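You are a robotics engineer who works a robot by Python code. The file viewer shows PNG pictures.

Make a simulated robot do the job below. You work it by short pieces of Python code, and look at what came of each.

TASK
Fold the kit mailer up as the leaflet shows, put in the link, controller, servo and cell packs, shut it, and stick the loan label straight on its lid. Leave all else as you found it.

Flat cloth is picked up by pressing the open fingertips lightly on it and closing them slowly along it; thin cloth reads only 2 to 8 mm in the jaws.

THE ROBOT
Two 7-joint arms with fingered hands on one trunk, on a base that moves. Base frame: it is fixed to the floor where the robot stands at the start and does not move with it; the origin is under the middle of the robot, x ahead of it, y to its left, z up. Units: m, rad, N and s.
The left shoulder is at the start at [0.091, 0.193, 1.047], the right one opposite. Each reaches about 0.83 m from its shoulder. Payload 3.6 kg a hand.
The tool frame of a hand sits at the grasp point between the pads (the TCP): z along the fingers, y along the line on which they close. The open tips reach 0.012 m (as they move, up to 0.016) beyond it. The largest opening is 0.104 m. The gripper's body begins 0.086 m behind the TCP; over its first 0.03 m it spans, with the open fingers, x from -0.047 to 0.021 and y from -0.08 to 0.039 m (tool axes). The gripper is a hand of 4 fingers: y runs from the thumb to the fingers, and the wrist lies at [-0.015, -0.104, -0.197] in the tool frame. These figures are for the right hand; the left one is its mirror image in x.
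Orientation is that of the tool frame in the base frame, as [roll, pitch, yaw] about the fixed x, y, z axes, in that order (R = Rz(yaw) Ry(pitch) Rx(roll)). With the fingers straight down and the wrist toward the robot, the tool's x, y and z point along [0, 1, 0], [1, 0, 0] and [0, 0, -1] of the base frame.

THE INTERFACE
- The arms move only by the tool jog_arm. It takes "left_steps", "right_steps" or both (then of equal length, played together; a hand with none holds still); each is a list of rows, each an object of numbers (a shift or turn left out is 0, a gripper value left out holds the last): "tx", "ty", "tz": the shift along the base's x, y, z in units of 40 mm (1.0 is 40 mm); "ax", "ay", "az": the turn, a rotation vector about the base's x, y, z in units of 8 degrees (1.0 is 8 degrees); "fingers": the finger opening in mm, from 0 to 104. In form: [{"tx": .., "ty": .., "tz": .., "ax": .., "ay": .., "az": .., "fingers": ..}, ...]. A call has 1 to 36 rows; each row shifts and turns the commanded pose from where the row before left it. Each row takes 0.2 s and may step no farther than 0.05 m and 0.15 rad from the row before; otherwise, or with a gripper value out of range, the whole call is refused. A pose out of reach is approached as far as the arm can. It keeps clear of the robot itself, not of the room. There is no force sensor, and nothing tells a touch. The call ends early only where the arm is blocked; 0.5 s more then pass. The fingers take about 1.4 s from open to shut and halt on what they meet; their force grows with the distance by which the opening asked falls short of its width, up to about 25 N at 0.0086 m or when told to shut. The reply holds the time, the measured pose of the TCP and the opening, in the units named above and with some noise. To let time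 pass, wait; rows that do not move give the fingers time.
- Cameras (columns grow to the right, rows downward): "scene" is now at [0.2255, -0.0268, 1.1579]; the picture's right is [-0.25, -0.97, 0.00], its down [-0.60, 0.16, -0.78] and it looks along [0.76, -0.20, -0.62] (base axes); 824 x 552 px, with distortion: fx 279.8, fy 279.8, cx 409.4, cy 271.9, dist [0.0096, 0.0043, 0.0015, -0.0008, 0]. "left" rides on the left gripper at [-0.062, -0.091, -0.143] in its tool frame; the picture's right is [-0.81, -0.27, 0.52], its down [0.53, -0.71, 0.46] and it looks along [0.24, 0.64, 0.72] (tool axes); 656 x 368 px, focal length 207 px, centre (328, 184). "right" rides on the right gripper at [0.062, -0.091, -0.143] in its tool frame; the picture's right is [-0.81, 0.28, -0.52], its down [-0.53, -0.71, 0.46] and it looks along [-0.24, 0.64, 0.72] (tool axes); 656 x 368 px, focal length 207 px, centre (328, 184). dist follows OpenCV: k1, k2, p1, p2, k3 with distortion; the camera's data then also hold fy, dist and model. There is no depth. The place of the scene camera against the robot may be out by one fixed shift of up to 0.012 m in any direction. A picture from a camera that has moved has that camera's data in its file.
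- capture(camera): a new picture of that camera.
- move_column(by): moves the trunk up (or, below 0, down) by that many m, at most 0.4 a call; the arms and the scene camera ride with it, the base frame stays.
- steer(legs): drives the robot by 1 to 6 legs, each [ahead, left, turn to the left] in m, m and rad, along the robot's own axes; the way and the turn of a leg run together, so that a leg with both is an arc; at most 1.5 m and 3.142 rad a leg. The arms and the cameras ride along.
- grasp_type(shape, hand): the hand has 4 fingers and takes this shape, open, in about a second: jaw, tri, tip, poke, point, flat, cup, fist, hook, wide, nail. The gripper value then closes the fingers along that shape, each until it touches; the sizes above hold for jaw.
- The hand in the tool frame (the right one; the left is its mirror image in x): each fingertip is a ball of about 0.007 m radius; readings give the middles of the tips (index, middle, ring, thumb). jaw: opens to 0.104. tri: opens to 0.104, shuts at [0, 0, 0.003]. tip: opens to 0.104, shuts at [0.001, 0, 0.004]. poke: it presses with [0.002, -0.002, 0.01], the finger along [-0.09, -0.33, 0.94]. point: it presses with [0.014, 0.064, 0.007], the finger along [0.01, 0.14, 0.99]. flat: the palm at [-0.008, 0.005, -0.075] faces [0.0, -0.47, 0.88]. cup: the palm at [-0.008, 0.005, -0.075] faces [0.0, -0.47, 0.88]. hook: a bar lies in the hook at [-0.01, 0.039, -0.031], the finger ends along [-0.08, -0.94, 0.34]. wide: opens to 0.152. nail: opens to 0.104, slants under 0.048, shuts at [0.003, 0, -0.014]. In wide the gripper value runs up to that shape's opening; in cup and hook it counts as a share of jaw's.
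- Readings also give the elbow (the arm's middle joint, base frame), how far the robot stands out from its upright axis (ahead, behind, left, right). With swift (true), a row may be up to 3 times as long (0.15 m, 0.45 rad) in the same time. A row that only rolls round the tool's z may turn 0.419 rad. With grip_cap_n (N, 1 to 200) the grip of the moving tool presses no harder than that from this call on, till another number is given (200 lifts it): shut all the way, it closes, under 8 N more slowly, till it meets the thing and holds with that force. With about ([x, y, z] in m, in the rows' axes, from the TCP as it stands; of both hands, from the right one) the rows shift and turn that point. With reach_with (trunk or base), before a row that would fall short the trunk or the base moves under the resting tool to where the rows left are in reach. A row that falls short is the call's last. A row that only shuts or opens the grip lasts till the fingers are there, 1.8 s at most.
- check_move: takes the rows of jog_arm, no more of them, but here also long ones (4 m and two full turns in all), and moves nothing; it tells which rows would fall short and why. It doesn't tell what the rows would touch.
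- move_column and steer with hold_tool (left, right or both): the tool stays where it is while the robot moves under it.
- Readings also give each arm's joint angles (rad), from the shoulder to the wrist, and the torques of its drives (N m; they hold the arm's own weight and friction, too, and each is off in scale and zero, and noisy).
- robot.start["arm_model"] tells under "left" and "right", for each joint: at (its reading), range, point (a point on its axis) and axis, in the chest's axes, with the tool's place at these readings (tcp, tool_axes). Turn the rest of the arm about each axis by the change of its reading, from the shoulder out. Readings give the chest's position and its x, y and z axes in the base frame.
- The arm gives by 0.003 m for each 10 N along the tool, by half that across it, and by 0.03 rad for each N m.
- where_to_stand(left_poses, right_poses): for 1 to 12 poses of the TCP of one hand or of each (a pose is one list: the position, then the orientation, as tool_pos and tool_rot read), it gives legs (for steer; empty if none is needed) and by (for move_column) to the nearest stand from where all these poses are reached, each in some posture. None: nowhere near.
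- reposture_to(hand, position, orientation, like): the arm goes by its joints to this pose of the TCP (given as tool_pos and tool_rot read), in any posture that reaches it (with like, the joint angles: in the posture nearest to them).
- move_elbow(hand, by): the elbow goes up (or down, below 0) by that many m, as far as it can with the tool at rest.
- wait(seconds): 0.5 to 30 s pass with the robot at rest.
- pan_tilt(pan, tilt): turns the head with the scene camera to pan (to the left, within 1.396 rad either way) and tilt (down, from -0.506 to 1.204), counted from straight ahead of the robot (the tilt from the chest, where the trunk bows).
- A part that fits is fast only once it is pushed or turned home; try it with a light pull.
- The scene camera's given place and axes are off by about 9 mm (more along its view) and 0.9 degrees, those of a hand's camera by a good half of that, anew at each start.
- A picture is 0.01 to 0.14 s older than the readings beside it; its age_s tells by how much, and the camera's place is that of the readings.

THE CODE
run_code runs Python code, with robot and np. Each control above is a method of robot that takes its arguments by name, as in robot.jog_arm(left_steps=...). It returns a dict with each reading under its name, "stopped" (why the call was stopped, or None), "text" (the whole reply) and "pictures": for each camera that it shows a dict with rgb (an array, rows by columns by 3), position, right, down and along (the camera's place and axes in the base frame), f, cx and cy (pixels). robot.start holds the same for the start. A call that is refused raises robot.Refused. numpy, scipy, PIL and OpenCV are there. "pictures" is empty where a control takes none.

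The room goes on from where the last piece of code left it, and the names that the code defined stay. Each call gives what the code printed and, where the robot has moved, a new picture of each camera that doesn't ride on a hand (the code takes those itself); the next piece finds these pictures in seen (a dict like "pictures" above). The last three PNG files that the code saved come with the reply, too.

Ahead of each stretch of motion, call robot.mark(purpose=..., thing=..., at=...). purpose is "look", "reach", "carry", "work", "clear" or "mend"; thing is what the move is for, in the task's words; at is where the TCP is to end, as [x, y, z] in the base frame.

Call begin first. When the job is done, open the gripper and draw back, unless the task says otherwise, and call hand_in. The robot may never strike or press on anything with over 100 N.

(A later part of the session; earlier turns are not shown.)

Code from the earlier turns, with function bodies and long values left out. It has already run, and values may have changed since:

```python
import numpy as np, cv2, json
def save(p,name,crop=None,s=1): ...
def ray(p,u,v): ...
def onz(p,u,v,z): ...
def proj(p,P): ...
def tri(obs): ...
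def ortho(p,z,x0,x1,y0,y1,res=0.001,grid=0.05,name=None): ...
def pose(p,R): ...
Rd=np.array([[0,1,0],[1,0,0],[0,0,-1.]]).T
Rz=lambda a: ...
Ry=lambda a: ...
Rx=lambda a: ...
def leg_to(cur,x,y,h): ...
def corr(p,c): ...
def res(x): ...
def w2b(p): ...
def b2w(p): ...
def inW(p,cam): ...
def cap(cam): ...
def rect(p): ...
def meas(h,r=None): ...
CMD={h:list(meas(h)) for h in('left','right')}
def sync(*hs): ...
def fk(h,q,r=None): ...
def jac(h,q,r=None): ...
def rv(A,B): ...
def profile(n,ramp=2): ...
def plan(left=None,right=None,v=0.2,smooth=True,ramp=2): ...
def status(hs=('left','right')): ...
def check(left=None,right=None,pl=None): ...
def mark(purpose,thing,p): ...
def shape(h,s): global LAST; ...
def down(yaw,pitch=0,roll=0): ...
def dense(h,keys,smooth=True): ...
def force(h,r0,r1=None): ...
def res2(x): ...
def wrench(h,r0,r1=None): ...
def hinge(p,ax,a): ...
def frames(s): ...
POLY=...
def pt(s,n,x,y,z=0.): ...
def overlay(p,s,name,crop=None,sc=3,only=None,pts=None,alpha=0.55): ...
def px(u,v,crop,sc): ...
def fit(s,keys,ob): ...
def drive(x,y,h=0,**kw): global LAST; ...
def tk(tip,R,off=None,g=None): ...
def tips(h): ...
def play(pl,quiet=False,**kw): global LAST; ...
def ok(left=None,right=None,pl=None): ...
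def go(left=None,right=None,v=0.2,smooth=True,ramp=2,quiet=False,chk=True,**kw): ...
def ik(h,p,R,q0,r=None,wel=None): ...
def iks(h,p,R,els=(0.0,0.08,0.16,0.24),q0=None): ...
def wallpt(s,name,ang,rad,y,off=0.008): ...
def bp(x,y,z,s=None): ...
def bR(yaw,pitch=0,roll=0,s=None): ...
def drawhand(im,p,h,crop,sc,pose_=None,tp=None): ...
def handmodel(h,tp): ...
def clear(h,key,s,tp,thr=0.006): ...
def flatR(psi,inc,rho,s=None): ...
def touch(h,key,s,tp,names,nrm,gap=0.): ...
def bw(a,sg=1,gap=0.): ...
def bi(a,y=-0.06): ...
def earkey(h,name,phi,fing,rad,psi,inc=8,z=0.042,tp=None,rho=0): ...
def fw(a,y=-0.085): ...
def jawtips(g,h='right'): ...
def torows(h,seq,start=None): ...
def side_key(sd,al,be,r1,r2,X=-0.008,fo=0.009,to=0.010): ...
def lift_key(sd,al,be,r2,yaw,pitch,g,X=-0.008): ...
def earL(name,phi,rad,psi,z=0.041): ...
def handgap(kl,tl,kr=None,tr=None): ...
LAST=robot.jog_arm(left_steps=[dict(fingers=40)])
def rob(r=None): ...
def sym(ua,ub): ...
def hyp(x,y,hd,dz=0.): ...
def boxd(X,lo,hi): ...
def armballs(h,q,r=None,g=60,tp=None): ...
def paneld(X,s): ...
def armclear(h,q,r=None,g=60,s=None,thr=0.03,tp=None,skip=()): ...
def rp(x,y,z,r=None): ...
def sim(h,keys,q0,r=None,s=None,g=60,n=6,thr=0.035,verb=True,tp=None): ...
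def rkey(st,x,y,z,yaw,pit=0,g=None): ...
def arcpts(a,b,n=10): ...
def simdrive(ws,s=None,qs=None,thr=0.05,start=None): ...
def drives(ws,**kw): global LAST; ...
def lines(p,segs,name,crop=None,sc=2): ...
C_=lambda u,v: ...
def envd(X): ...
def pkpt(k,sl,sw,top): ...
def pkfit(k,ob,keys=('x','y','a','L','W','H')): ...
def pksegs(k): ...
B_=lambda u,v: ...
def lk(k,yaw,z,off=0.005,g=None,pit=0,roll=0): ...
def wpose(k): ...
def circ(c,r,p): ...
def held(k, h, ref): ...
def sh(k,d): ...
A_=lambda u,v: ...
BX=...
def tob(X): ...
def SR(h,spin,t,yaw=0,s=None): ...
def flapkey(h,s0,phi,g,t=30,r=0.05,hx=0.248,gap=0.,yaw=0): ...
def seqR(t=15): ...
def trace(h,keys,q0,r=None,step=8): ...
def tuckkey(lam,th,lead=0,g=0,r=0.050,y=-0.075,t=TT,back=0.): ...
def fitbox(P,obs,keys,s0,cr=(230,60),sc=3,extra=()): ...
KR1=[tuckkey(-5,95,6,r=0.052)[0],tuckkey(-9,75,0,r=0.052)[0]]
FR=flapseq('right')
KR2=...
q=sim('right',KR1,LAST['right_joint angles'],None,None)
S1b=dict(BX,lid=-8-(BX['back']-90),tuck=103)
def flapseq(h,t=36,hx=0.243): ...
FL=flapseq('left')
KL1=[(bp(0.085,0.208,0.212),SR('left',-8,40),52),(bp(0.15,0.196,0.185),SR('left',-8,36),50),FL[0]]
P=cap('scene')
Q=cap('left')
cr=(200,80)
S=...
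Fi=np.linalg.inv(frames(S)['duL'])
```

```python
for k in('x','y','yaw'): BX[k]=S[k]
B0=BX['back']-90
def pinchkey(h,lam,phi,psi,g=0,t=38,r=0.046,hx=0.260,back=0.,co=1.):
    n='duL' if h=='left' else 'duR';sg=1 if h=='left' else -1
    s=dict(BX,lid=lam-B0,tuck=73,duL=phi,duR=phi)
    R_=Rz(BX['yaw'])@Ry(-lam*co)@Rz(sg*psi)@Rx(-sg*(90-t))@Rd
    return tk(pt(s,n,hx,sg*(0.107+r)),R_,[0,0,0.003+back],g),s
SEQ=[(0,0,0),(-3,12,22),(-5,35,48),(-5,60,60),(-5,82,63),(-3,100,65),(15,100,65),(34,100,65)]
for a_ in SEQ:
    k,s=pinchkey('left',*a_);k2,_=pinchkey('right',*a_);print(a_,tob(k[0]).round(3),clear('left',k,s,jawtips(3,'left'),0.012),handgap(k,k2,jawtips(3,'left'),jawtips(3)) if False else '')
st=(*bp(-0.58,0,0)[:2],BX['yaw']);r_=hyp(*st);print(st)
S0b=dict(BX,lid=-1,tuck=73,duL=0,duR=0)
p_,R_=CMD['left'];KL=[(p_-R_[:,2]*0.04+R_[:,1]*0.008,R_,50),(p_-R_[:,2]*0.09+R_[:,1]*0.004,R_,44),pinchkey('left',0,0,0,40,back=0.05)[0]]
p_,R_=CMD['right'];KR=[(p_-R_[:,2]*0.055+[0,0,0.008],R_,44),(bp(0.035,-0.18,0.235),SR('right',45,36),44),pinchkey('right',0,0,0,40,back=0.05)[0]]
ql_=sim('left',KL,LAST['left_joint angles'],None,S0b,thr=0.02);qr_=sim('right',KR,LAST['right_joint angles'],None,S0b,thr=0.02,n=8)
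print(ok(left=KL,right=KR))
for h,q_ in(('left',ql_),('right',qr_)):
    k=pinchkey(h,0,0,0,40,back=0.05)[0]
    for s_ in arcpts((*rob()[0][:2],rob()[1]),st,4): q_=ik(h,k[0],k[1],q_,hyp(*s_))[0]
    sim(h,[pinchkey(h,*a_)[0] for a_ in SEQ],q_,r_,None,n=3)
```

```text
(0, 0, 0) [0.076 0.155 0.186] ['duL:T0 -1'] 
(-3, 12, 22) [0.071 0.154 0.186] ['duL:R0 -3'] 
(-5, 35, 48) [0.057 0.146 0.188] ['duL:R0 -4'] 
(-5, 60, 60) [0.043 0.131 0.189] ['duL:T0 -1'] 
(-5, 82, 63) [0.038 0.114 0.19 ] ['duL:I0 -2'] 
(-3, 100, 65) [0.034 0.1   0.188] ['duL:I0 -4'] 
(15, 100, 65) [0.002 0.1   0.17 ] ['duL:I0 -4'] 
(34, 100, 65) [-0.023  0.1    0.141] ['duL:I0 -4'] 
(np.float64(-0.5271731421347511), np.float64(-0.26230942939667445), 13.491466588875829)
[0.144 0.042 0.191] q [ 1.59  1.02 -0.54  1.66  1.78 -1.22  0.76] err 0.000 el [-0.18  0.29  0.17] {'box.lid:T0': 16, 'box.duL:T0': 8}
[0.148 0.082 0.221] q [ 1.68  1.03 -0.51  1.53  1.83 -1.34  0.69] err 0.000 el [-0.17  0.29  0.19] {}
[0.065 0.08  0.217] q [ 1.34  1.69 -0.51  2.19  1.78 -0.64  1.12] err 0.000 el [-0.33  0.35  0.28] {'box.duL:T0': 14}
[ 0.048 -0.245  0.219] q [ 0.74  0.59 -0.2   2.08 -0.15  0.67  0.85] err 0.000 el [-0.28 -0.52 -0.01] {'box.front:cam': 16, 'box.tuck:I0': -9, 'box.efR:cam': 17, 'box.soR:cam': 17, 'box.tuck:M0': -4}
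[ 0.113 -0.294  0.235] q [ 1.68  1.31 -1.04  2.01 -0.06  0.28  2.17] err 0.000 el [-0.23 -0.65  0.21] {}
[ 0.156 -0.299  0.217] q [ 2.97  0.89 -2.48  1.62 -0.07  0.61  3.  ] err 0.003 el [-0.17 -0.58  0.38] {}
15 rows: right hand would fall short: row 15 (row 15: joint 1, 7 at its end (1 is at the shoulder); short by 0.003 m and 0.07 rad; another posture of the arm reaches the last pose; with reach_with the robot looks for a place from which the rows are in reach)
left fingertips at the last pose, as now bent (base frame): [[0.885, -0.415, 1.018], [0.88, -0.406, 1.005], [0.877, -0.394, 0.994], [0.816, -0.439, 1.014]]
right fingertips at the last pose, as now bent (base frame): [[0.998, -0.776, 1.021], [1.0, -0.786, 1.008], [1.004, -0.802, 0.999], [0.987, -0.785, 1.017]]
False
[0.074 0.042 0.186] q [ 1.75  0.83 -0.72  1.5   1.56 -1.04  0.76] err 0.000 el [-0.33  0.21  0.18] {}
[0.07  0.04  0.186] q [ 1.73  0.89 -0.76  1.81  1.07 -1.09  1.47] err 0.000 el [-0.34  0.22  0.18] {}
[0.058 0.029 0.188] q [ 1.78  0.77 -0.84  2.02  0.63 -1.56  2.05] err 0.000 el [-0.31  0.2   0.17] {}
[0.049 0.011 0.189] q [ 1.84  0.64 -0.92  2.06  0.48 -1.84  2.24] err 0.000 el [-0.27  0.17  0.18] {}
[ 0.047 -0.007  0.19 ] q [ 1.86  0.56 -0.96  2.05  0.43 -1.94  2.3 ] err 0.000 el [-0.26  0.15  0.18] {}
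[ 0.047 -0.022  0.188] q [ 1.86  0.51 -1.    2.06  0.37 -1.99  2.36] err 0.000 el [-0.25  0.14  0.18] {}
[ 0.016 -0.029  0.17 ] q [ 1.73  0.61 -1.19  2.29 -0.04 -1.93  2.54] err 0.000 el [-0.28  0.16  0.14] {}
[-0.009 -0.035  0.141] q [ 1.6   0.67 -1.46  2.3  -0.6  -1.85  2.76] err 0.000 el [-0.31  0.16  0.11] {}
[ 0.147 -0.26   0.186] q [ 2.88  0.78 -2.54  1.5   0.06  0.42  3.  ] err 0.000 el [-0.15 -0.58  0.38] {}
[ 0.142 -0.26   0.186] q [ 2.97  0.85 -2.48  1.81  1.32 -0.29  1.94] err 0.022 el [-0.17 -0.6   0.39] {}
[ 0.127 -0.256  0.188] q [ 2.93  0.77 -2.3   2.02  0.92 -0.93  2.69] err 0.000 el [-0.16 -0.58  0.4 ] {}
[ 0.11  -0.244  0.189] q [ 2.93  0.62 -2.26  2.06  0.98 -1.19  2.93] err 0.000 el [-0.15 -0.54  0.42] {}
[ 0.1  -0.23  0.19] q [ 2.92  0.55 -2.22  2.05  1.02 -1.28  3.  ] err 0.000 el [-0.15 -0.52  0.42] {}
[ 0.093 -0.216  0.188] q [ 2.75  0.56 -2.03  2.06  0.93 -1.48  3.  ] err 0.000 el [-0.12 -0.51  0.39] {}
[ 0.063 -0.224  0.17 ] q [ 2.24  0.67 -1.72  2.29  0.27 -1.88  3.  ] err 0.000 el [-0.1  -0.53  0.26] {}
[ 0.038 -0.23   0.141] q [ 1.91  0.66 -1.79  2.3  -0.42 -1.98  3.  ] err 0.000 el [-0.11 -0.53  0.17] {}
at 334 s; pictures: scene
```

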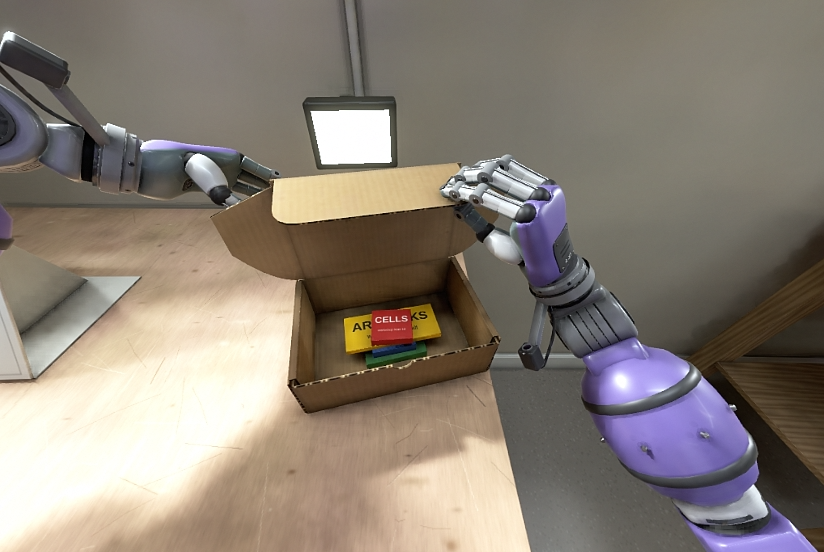

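```python
def WR_(spin,t,yaw): return down(yaw,spin,90-t)
p_,R_=CMD['right']
Rw=WR_(78,33,-5)
KR=[(p_+[0.002,0,0.02],Rw,36),(p_+[0.002,0,0.024]-Rw[:,2]*0.055,WR_(62,35,-5),44),(np.array([0.095,-0.30,0.262]),WR_(22,38,-2),44),pinchkey('right',0,0,0,40,back=0.05,t=35)[0]]
p_,R_=CMD['left'];KL=[(p_-R_[:,2]*0.04+R_[:,1]*0.008,R_,50),(p_-R_[:,2]*0.095+R_[:,1]*0.002,R_,44),pinchkey('left',0,0,0,40,back=0.05,t=35)[0]]
ql_=sim('left',KL,LAST['left_joint angles'],None,S0b,thr=0.02);qr_=sim('right',KR,LAST['right_joint angles'],None,S0b,thr=0.02,n=8)
print(ok(left=KL,right=KR))
SEQ=[(0,0,0),(-3,12,22),(-5,35,46),(-5,60,57),(-5,82,61),(-3,100,62),(15,100,62),(34,100,62)]
st=(*bp(-0.61,0,0)[:2],BX['yaw']);r_=hyp(*st);print(st)
for h,q_ in(('left',ql_),('right',qr_)):
    k=pinchkey(h,0,0,0,40,back=0.05,t=35)[0]
    for s_ in arcpts((*rob()[0][:2],rob()[1]),st,4): q_=ik(h,k[0],k[1],q_,hyp(*s_))[0]
    print(q_.round(2));sim(h,[pinchkey(h,*a_,t=35)[0] for a_ in SEQ[::2]+SEQ[-1:]],q_,r_,None,n=4)
print([handgap(pinchkey('left',*a_,t=35)[0],jawtips(3,'left'),pinchkey('right',*a_,t=35)[0],jawtips(3)) for a_ in SEQ])
```

```text
[0.144 0.042 0.191] q [ 1.59  1.02 -0.54  1.66  1.78 -1.22  0.76] err 0.000 el [-0.18  0.29  0.17] {'box.lid:T0': 16, 'box.duL:T0': 8}
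[0.147 0.087 0.224] q [ 1.68  1.04 -0.51  1.52  1.84 -1.35  0.68] err 0.000 el [-0.17  0.29  0.19] {}
[0.065 0.082 0.214] q [ 1.31  1.73 -0.54  2.19  1.87 -0.53  1.05] err 0.000 el [-0.34  0.34  0.29] {'box.duL:T0': 15}
[ 0.082 -0.201  0.24 ] q [ 0.93  0.68 -0.39  2.28 -0.02 -0.05  1.1 ] err 0.000 el [-0.23 -0.54  0.02] {'box.front:cam': 16, 'box.tuck:I0': -7, 'box.efR:cam': 17, 'box.soR:cam': 17}
[ 0.049 -0.244  0.25 ] q [ 0.83  0.94 -0.21  2.51  0.18 -0.34  1.32] err 0.000 el [-0.27 -0.6   0.07] {'box.tuck:M0': 14}
[ 0.095 -0.3    0.262] q [ 1.47  1.24 -0.47  2.24  1.32 -0.72  1.16] err 0.000 el [-0.23 -0.64  0.2 ] {}
[ 0.156 -0.3    0.214] q [ 1.69  0.89 -0.6   1.62  1.79 -1.17  0.65] err 0.000 el [-0.14 -0.58  0.17] {}
15 rows: right hand would fall short: row 7 (row 7: joint 4 at its end (1 is at the shoulder); short by 0.007 m and 0.07 rad; another posture of the arm reaches the last pose; with reach_with the robot looks for a place from which the rows are in reach)
left fingertips at the last pose, as now bent (base frame): [[0.884, -0.413, 1.016], [0.879, -0.405, 1.003], [0.877, -0.393, 0.991], [0.815, -0.437, 1.012]]
right fingertips at the last pose, as now bent (base frame): [[0.998, -0.778, 1.019], [1.0, -0.787, 1.006], [1.004, -0.802, 0.996], [0.988, -0.787, 1.014]]
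False
(np.float64(-0.5563452824765469), np.float64(-0.2693084456045832), 13.491466588875829)
[ 1.86  0.79 -0.72  1.23  1.7  -1.11  0.58]
[0.074 0.042 0.186] q [ 1.8   0.76 -0.75  1.33  1.63 -1.01  0.66] err 0.000 el [-0.34  0.19  0.18] {}
[0.058 0.029 0.188] q [ 1.76  0.74 -0.82  1.91  0.61 -1.42  2.  ] err 0.000 el [-0.33  0.18  0.17] {}
[ 0.047 -0.007  0.189] q [ 1.83  0.56 -0.93  1.97  0.38 -1.8   2.25] err 0.000 el [-0.29  0.14  0.17] {}
[ 0.016 -0.029  0.17 ] q [ 1.65  0.63 -1.11  2.21 -0.1  -1.73  2.49] err 0.000 el [-0.32  0.15  0.13] {}
[-0.009 -0.035  0.141] q [ 1.49  0.68 -1.32  2.2  -0.66 -1.62  2.75] err 0.000 el [-0.35  0.16  0.09] {}
[ 1.83  0.77 -0.66  1.23  1.66 -1.14  0.58]
[ 0.147 -0.26   0.186] q [ 1.77  0.74 -0.69  1.33  1.59 -1.04  0.66] err 0.000 el [-0.15 -0.57  0.17] {}
[ 0.127 -0.256  0.188] q [ 1.72  0.72 -0.77  1.91  0.59 -1.45  1.96] err 0.000 el [-0.15 -0.57  0.16] {}
[ 0.1   -0.23   0.189] q [ 1.79  0.54 -0.88  1.97  0.35 -1.81  2.21] err 0.000 el [-0.13 -0.51  0.16] {}
[ 0.063 -0.224  0.17 ] q [ 1.61  0.61 -1.06  2.21 -0.13 -1.73  2.45] err 0.000 el [-0.16 -0.53  0.12] {}
[ 0.038 -0.23   0.141] q [ 1.44  0.68 -1.26  2.2  -0.68 -1.6   2.71] err 0.000 el [-0.19 -0.56  0.08] {}
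[0.283, 0.28, 0.232, 0.151, 0.1, 0.067, 0.067, 0.067]
at 334 s; pictures: scene
```

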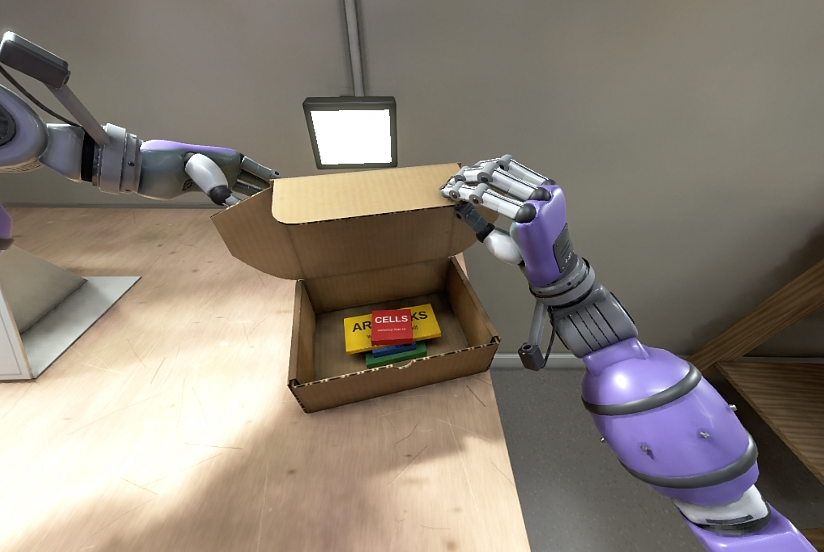

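```python
KR[1]=(np.array([0.07,-0.258,0.253]),WR_(60,36,-5),44)
qr_=sim('right',KR,LAST['right_joint angles'],None,S0b,thr=0.02,n=8)
assert ok(left=KL,right=KR)
mark('mend','mailer dust flaps',pinchkey('right',0,0,0,t=35)[0][0])
go(right=[(CMD['right'][0]+[0,0,0.008],CMD['right'][1],30)],quiet=True)
go(left=KL,right=KR,v=0.2,ramp=2)
P=cap('scene');overlay(P,S0b,'a.png',(200,80,560,430),3)
```

```text
[ 0.082 -0.201  0.24 ] q [ 0.93  0.68 -0.39  2.28 -0.02 -0.05  1.1 ] err 0.000 el [-0.23 -0.54  0.02] {'box.front:cam': 16, 'box.tuck:I0': -7, 'box.efR:cam': 17, 'box.soR:cam': 17}
[ 0.07  -0.258  0.253] q [ 0.89  0.98 -0.22  2.45  0.25 -0.34  1.33] err 0.000 el [-0.26 -0.61  0.09] {'box.tuck:M0': 16, 'box.tuck:I0': 18}
[ 0.095 -0.3    0.262] q [ 1.48  1.25 -0.48  2.24  1.32 -0.71  1.16] err 0.000 el [-0.23 -0.64  0.2 ] {}
[ 0.156 -0.3    0.214] q [ 1.69  0.89 -0.61  1.62  1.8  -1.16  0.64] err 0.000 el [-0.14 -0.58  0.17] {}
t 338.7 rows 19
left W [0.0661 0.0819 0.2145] err mm [1.3 0.2 0.1] rot err [ 0.   0.2 -0. ] grip 0.0404 q [1.239, 1.754, -0.49, 2.19, 1.895, -0.51, 1.037] elbow [-0.34  0.34  0.3 ]
right W [ 0.1555 -0.3     0.2164] err mm [-0.9  0.3  2. ] rot err [ 0.1 -0.   0.1] grip 0.0385 q [1.723, 0.916, -0.665, 1.621, 1.836, -1.134, 0.634] elbow [-0.14 -0.59  0.18]
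at 339 s; pictures: scene, a.png
```

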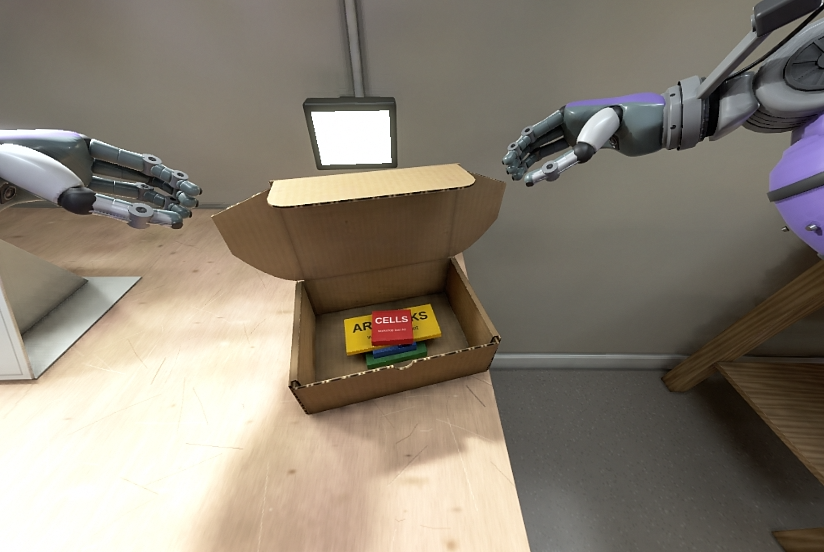

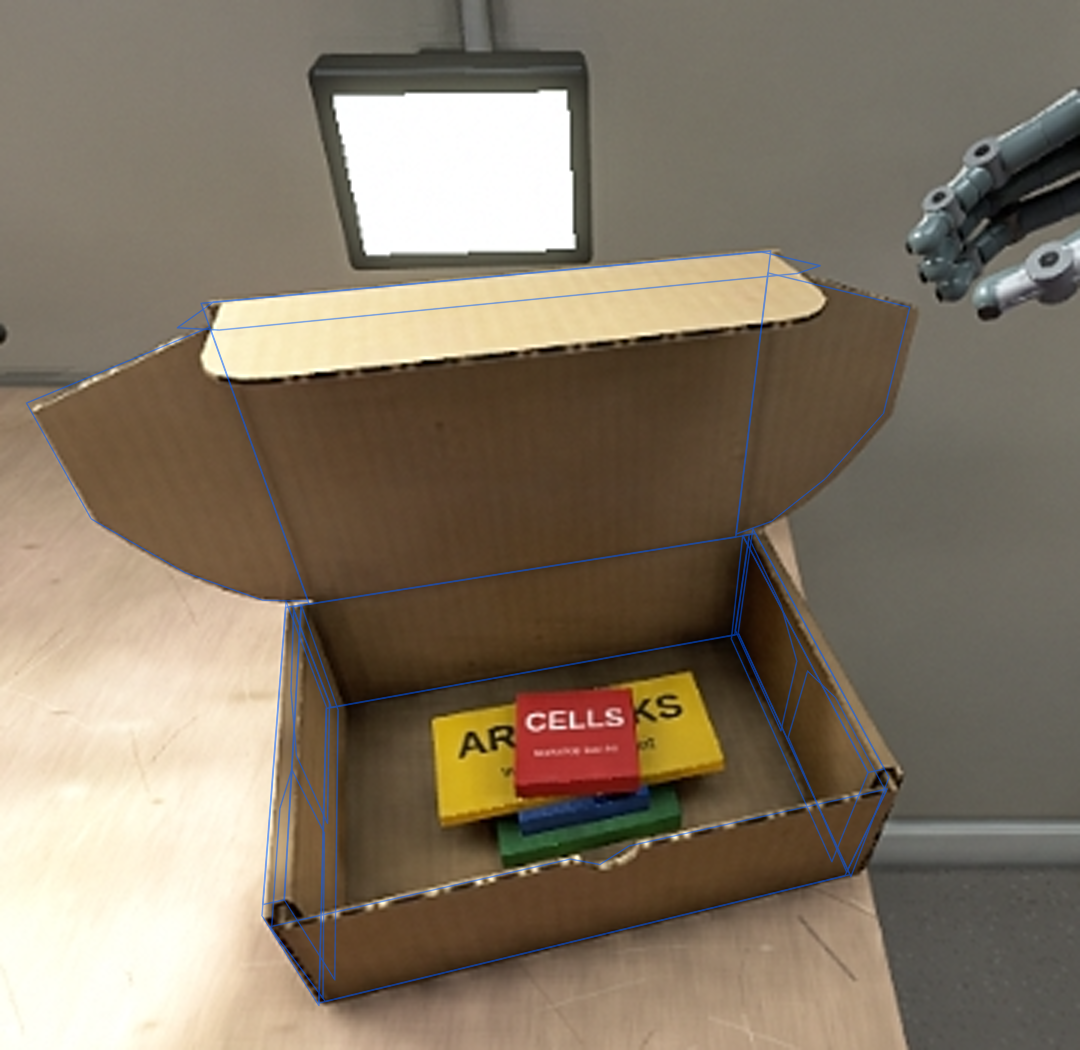

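```python
Q=cap('left');Qr=cap('right')
S=fitbox(P,[('base',-0.077,0.117,319,1002),('base',-0.077,-0.117,863,872),('lid',0.305,0.107,209,303),('lid',0.305,-0.107,778,249),('duL',0.274,0.176,33,412),('duL',0.22,0.176,97,526),('duR',0.274,-0.176,918,309),('duR',0.22,-0.176,893,413),('lid',0.155,0.107,311,601),('tuck',0.375,0.088,235,381),('tuck',0.375,-0.088,808,318)],['x','y','yaw','lid','tuck'],dict(S0b,tuck=85),cr=(200,80))
overlay(P,S,'a.png',(200,80,560,430),3);overlay(Q,S,'b.png',(280,60,656,368),3);overlay(Qr,S,'c.png',(60,60,436,368),3)
```

```text
fit {'x': 0.0366, 'y': -0.1297, 'yaw': 13.5763, 'lid': 0.2803, 'tuck': 82.0934} res [2.1, 0.5, -2.5, 0.8, -0.8, 1.6, 0.6, 1.7, -0.7, -1.6, -0.3, -1.5, -0.0, 0.2, -1.1, 0.5, 1.0, 1.1, 1.6, -0.4, -0.5, -0.1]
at 339 s; pictures: a.png, b.png, c.png
```

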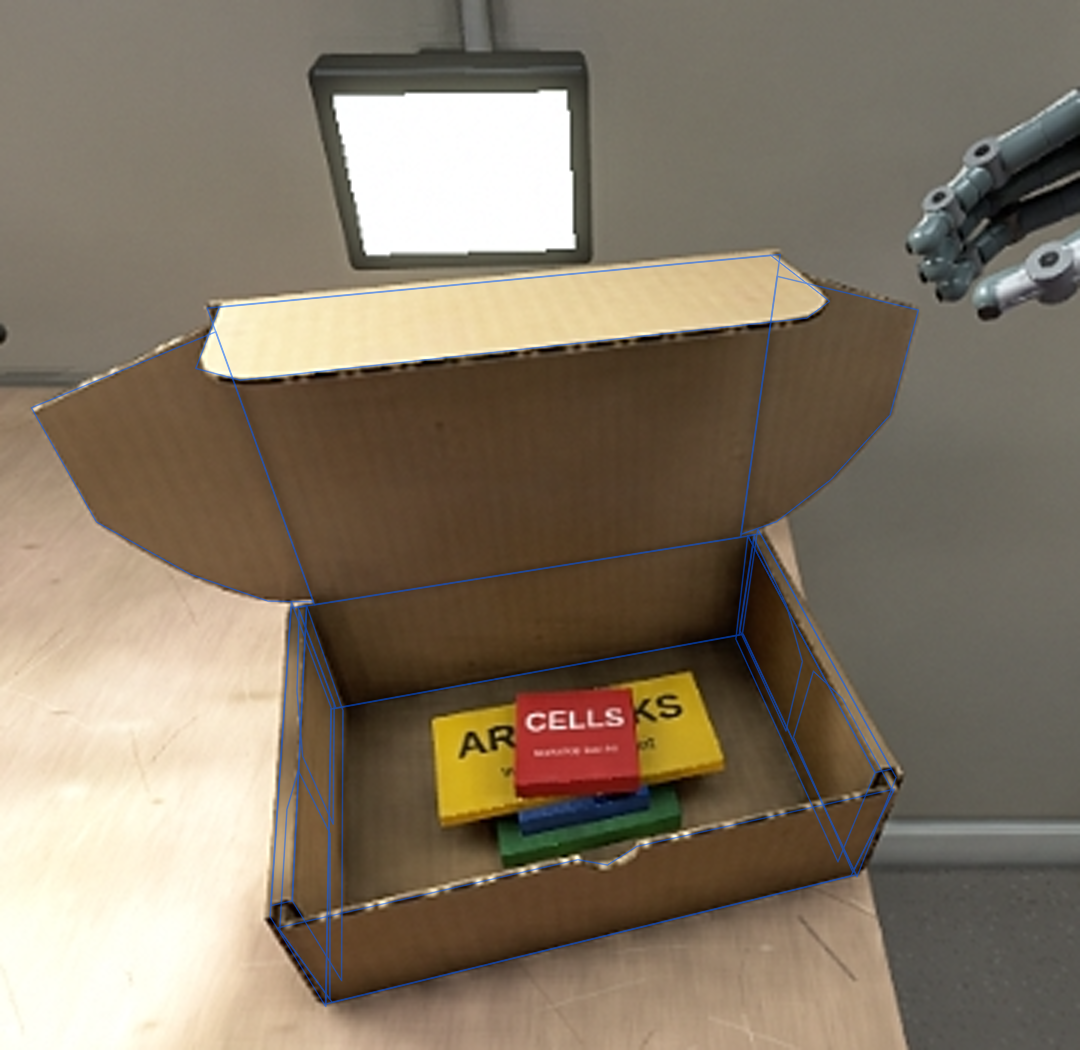

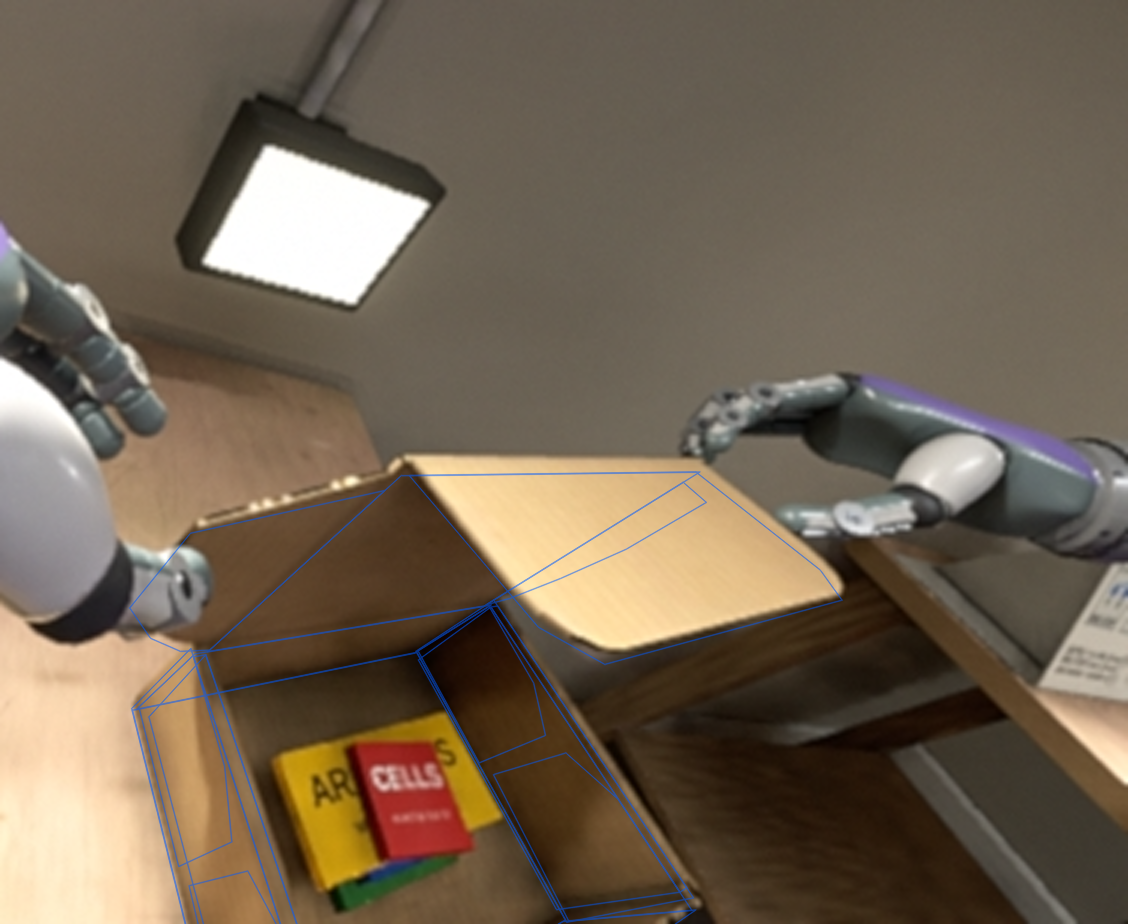

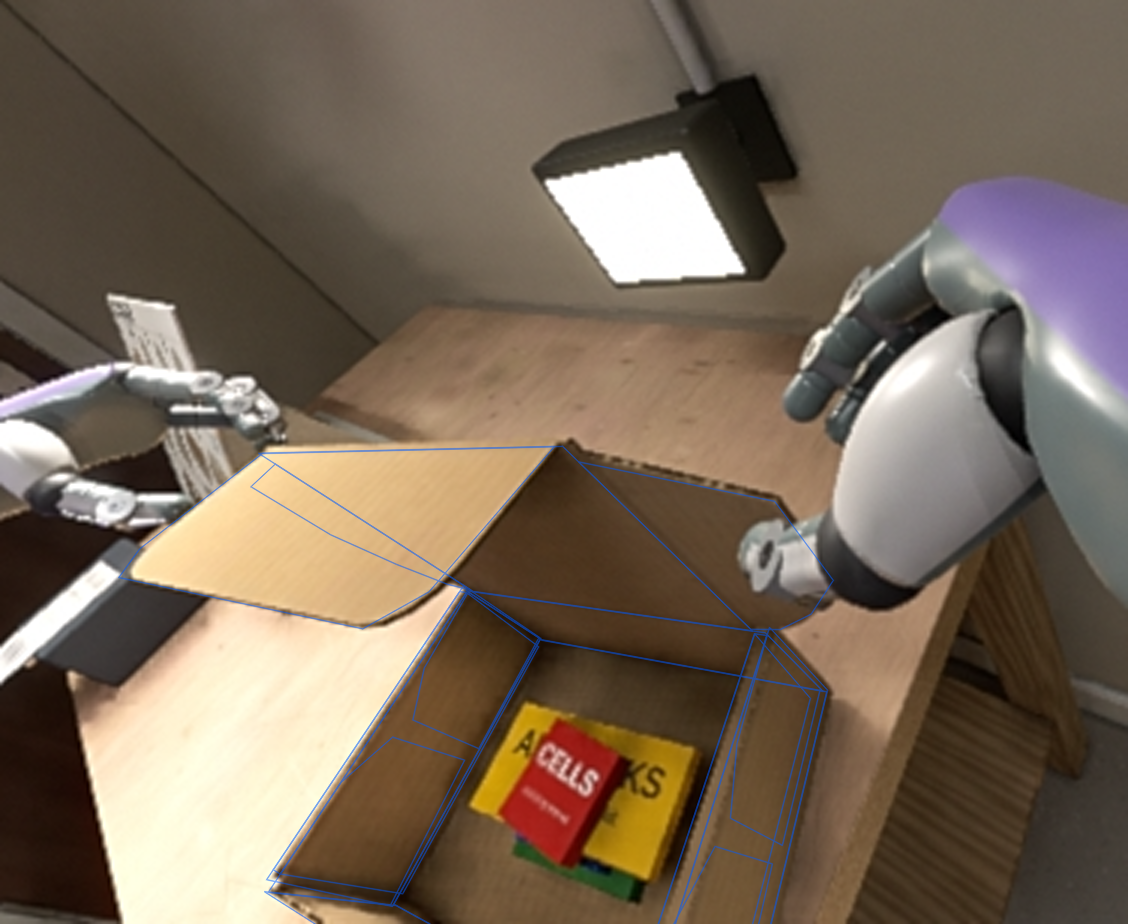

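```python
BX.update(x=0.0375,y=-0.129,yaw=13.55)
st=(*bp(-0.61,0,0)[:2],BX['yaw'])
mark('reach','mailer dust flaps',pinchkey('right',0,0,0,t=35)[0][0])
drives([st],hold_tool='both');status()
S=dict(BX,lid=-1,tuck=82)
P=cap('scene');overlay(P,S,'a.png',(230,50,590,350),3)
print(ok(left=[pinchkey('left',*a_,t=35)[0] for a_ in SEQ],right=[pinchkey('right',*a_,t=35)[0] for a_ in SEQ]))
```

```text
t 342.9 stopped None (array([-0.555738  , -0.27181464, -0.8       ]), np.float64(13.647854680016211))
left W [0.0676 0.0825 0.2141] err mm [0. 0. 0.] rot err [0. 0. 0.] grip 0.0415 q [1.801, 0.73, -0.571, 1.222, 1.595, -1.185, 0.574] elbow [-0.33  0.18  0.18]
right W [ 0.1584 -0.3001  0.2163] err mm [0. 0. 0.] rot err [0. 0. 0.] grip 0.0399 q [1.85, 0.784, -0.698, 1.243, 1.677, -1.119, 0.59] elbow [-0.15 -0.59  0.19]
True
at 343 s; pictures: scene, a.png
```

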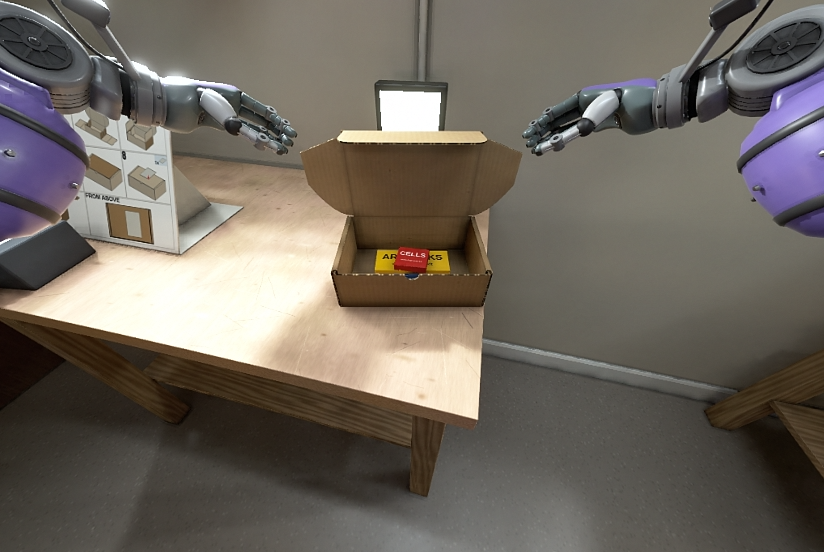

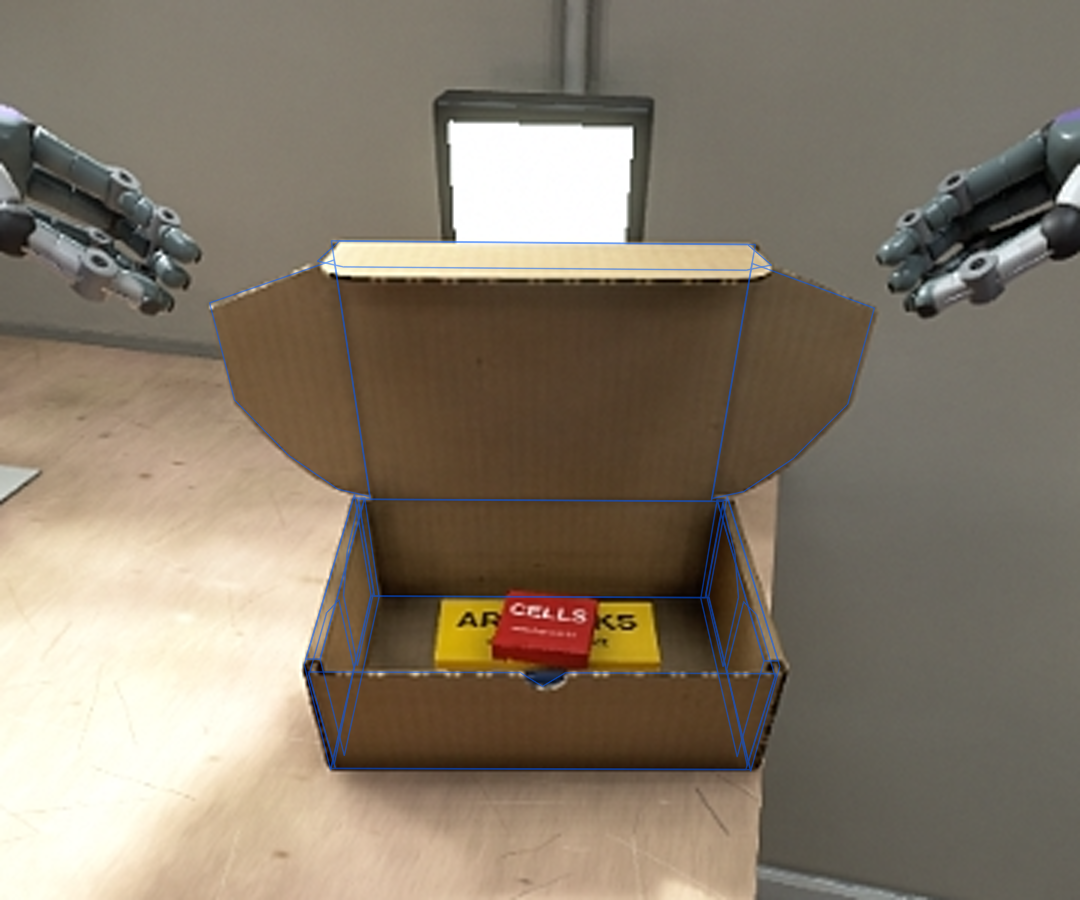

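```python
def both(seq,**kw):
    g=kw.pop('g',0);bk=kw.pop('back',0.);r_=kw.pop('r',0.046)
    go(left=[pinchkey('left',*a_,g=g,t=35,back=bk,r=r_)[0] for a_ in seq],right=[pinchkey('right',*a_,g=g,t=35,back=bk,r=r_)[0] for a_ in seq],**kw)
both([(0,0,0)],g=22,v=0.1,quiet=True)
both([(0,0,0)],g=0,grip_cap_n=14)
print(LAST['left_fingertips'],LAST['right_fingertips'])
mark('work','mailer dust flaps',pinchkey('right',34,100,62,t=35)[0][0])
both([(-2,8,20),(-4,25,40),(-5,45,54)],v=0.16,ramp=2)
print(LAST['left_fingertips'],LAST['right_fingertips'])
S=dict(BX,lid=-5.8,tuck=82,duL=45,duR=45)
P=cap('scene');overlay(P,S,'a.png',(280,90,550,330),4)
Q=cap('left');overlay(Q,S,'b.png',None,2)
```

```text
t 346.7 rows 1
left W [0.0737 0.039  0.1861] err mm [-1.2 -0.9  0.4] rot err [-0.  -0.1  0.2] grip 0.0001 q [1.721, 0.702, -0.597, 1.344, 1.524, -1.094, 0.668] elbow [-0.33  0.17  0.16]
right W [ 0.1485 -0.2631  0.1844] err mm [ 0.8 -0.8 -1.3] rot err [-0.2 -0.2  0.1] grip 0.0001 q [1.775, 0.756, -0.723, 1.337, 1.607, -1.025, 0.663] elbow [-0.15 -0.58  0.17]
[[-0.0051, 0.0059, 0.0021], [0.0116, 0.0045, 0.0034], [0.028, 0.0045, -0.0004], [-0.0006, -0.0062, 0.0029]] [[0.0064, 0.0052, 0.0032], [-0.0109, 0.0049, 0.0039], [-0.0276, 0.0047, -0.0004], [0.0, -0.0071, 0.0031]]
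t 350.2 rows 12
left W [0.053  0.0187 0.1907] err mm [-0.9 -1.3  2.4] rot err [ 0.2 -0.  -0.1] grip 0.0001 q [1.745, 0.649, -0.798, 1.96, 0.463, -1.627, 2.079] elbow [-0.31  0.16  0.16]
right W [ 0.1213 -0.2542  0.1885] err mm [ 1.3 -0.   0.2] rot err [-0.  -0.5  0.2] grip 0.0001 q [1.834, 0.714, -0.932, 1.96, 0.518, -1.571, 2.173] elbow [-0.14 -0.56  0.18]
[[-0.006, 0.0056, 0.0041], [0.0112, 0.0054, 0.0052], [0.0272, 0.0072, 0.0007], [-0.0004, -0.0081, 0.003]] [[0.0056, 0.0047, 0.003], [-0.0112, 0.006, 0.0042], [-0.0266, 0.0062, 0.0019], [-0.0002, -0.0087, 0.0026]]
at 350 s; pictures: scene, a.png, b.png
```

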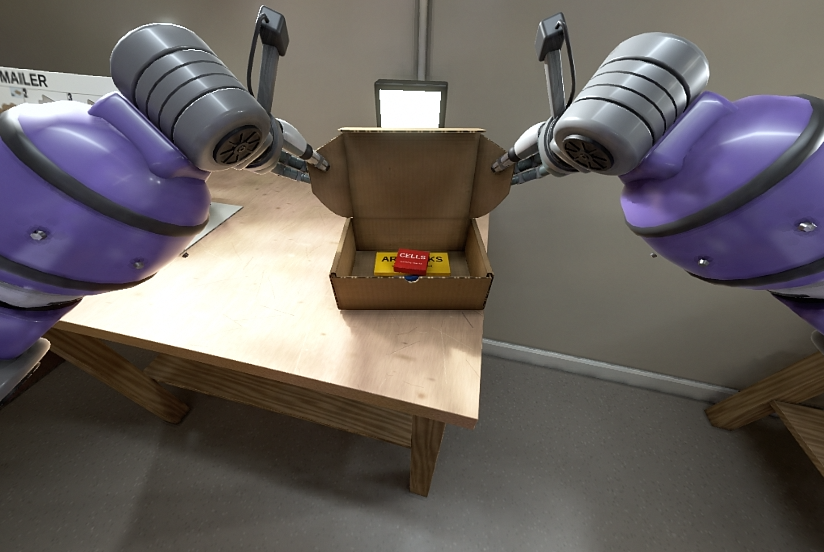

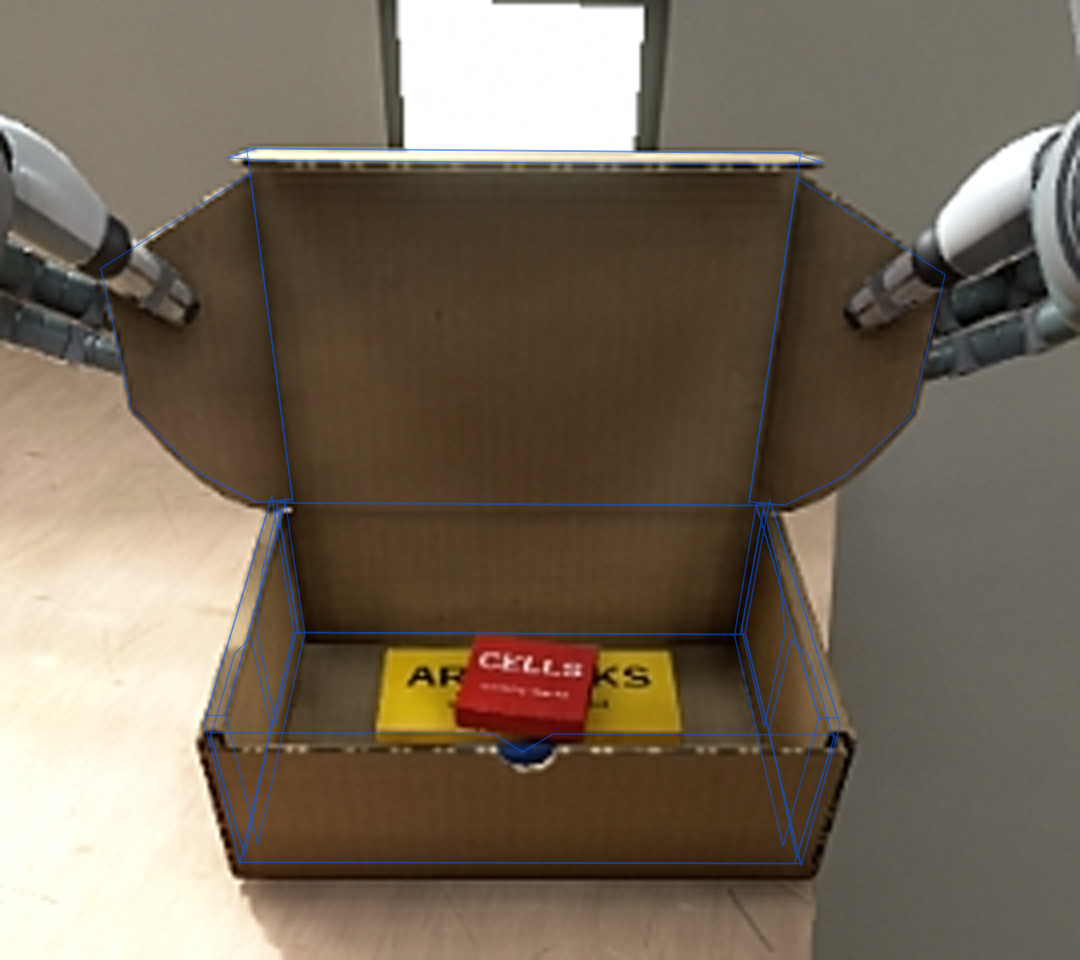

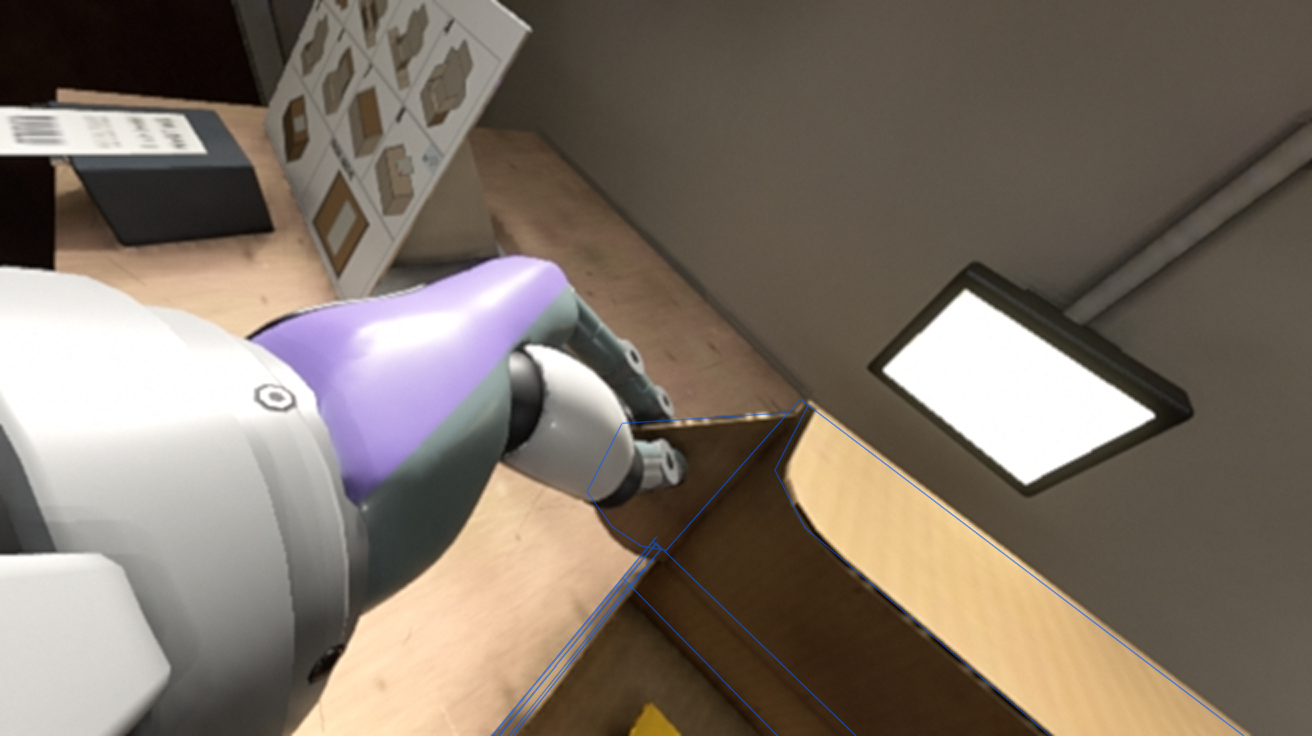

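```python
cr=(280,90)
S=fitbox(P,[('base',-0.077,0.117,237,877),('base',-0.077,-0.117,814,878),('base',0.077,0.107,303,642),('base',0.077,-0.107,745,643),('front',-0.156,0.114,206,748),('front',-0.156,-0.114,848,749),('duL',0.22,0.176,131,408),('duR',0.22,-0.176,916,412),('tuck',0.375,0.088,262,163),('tuck',0.375,-0.088,792,167)],['x','y','yaw','lid','duL','duR'],S,cr=cr,sc=4,extra=[(Q,'lid',0.305,0.107,(808/2,402/2))])
for h,n in(('left','duL'),('right','duR')):
    Fi=np.linalg.inv(frames(S)[n]);print([(Fi@np.r_[t,1])[:3].round(4) for t in tips(h)])
print(tob([S['x'],S['y'],0]))
```

```text
fit {'x': 0.0307, 'y': -0.1327, 'yaw': 13.1877, 'lid': -7.9468, 'duL': 43.0827, 'duR': 46.77} res [0.9, -0.7, -1.6, 0.1, 3.2, -0.4, -3.1, 0.2, 1.2, -0.7, -1.5, 0.3, -0.1, 0.2, 0.8, 1.7, 0.9, -2.2, 1.6, -1.8, -2.6, 1.2]
[array([ 0.2663,  0.1501, -0.0064]), array([ 0.2513,  0.1585, -0.0049]), array([ 0.2404,  0.1712, -0.0045]), array([0.2619, 0.1514, 0.0078])]
[array([ 0.265 , -0.145 , -0.0087]), array([ 0.2503, -0.1533, -0.0094]), array([ 0.2386, -0.1636, -0.0088]), array([ 0.2599, -0.147 ,  0.0049])]
[-0.00745135 -0.0019835   0.        ]
at 350 s; pictures: none, as the robot has not moved
```

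```python
BX.update(x=0.0307,y=-0.1322,yaw=13.3)
def both(seq,dz=0.,**kw):
    g=kw.pop('g',0);bk=kw.pop('back',0.);r_=kw.pop('r',0.043);hx=kw.pop('hx',0.260)
    K={h:[sh(pinchkey(h,*a_,g=g,t=35,back=bk,r=r_,hx=hx)[0],[0,0,dz]) for a_ in seq] for h in('left','right')}
    go(**K,**kw)
both([(-6,65,60),(-4,85,63),(0,104,64)],dz=-0.0015,v=0.07,ramp=2)
print(LAST['left_fingertips'],LAST['right_fingertips'])
S=dict(BX,lid=-0.8,tuck=82,duL=100,duR=100)
P=cap('scene');overlay(P,S,'a.png',(280,90,550,330),4)
Q=cap('left');overlay(Q,S,'b.png',(250,140,560,368),4)
Qr=cap('right');overlay(Qr,S,'c.png',(96,140,406,368),4)
```

```text
t 352.3 rows 8
left W [ 0.0372 -0.0239  0.1859] err mm [-2.2  5.9  1.7] rot err [0.5 0.1 1.9] grip 0.0001 q [1.761, 0.494, -0.951, 2.042, 0.185, -1.904, 2.311] elbow [-0.28  0.12  0.15]
right W [ 0.0849 -0.2255  0.1846] err mm [ 0.6 -5.6  0.4] rot err [-0.4 -0.2 -1.3] grip 0.0007 q [1.836, 0.552, -1.045, 2.051, 0.264, -1.88, 2.409] elbow [-0.13 -0.51  0.17]
[[-0.0065, 0.01, 0.0046], [0.0112, 0.0055, 0.0057], [0.0267, 0.0011, -0.0008], [-0.0032, -0.0074, 0.0026]] [[0.006, 0.0105, 0.0042], [-0.0118, 0.0069, 0.0042], [-0.0269, 0.0033, -0.0019], [0.0019, -0.006, 0.0011]]
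at 352 s; pictures: scene, a.png, b.png, c.png
```

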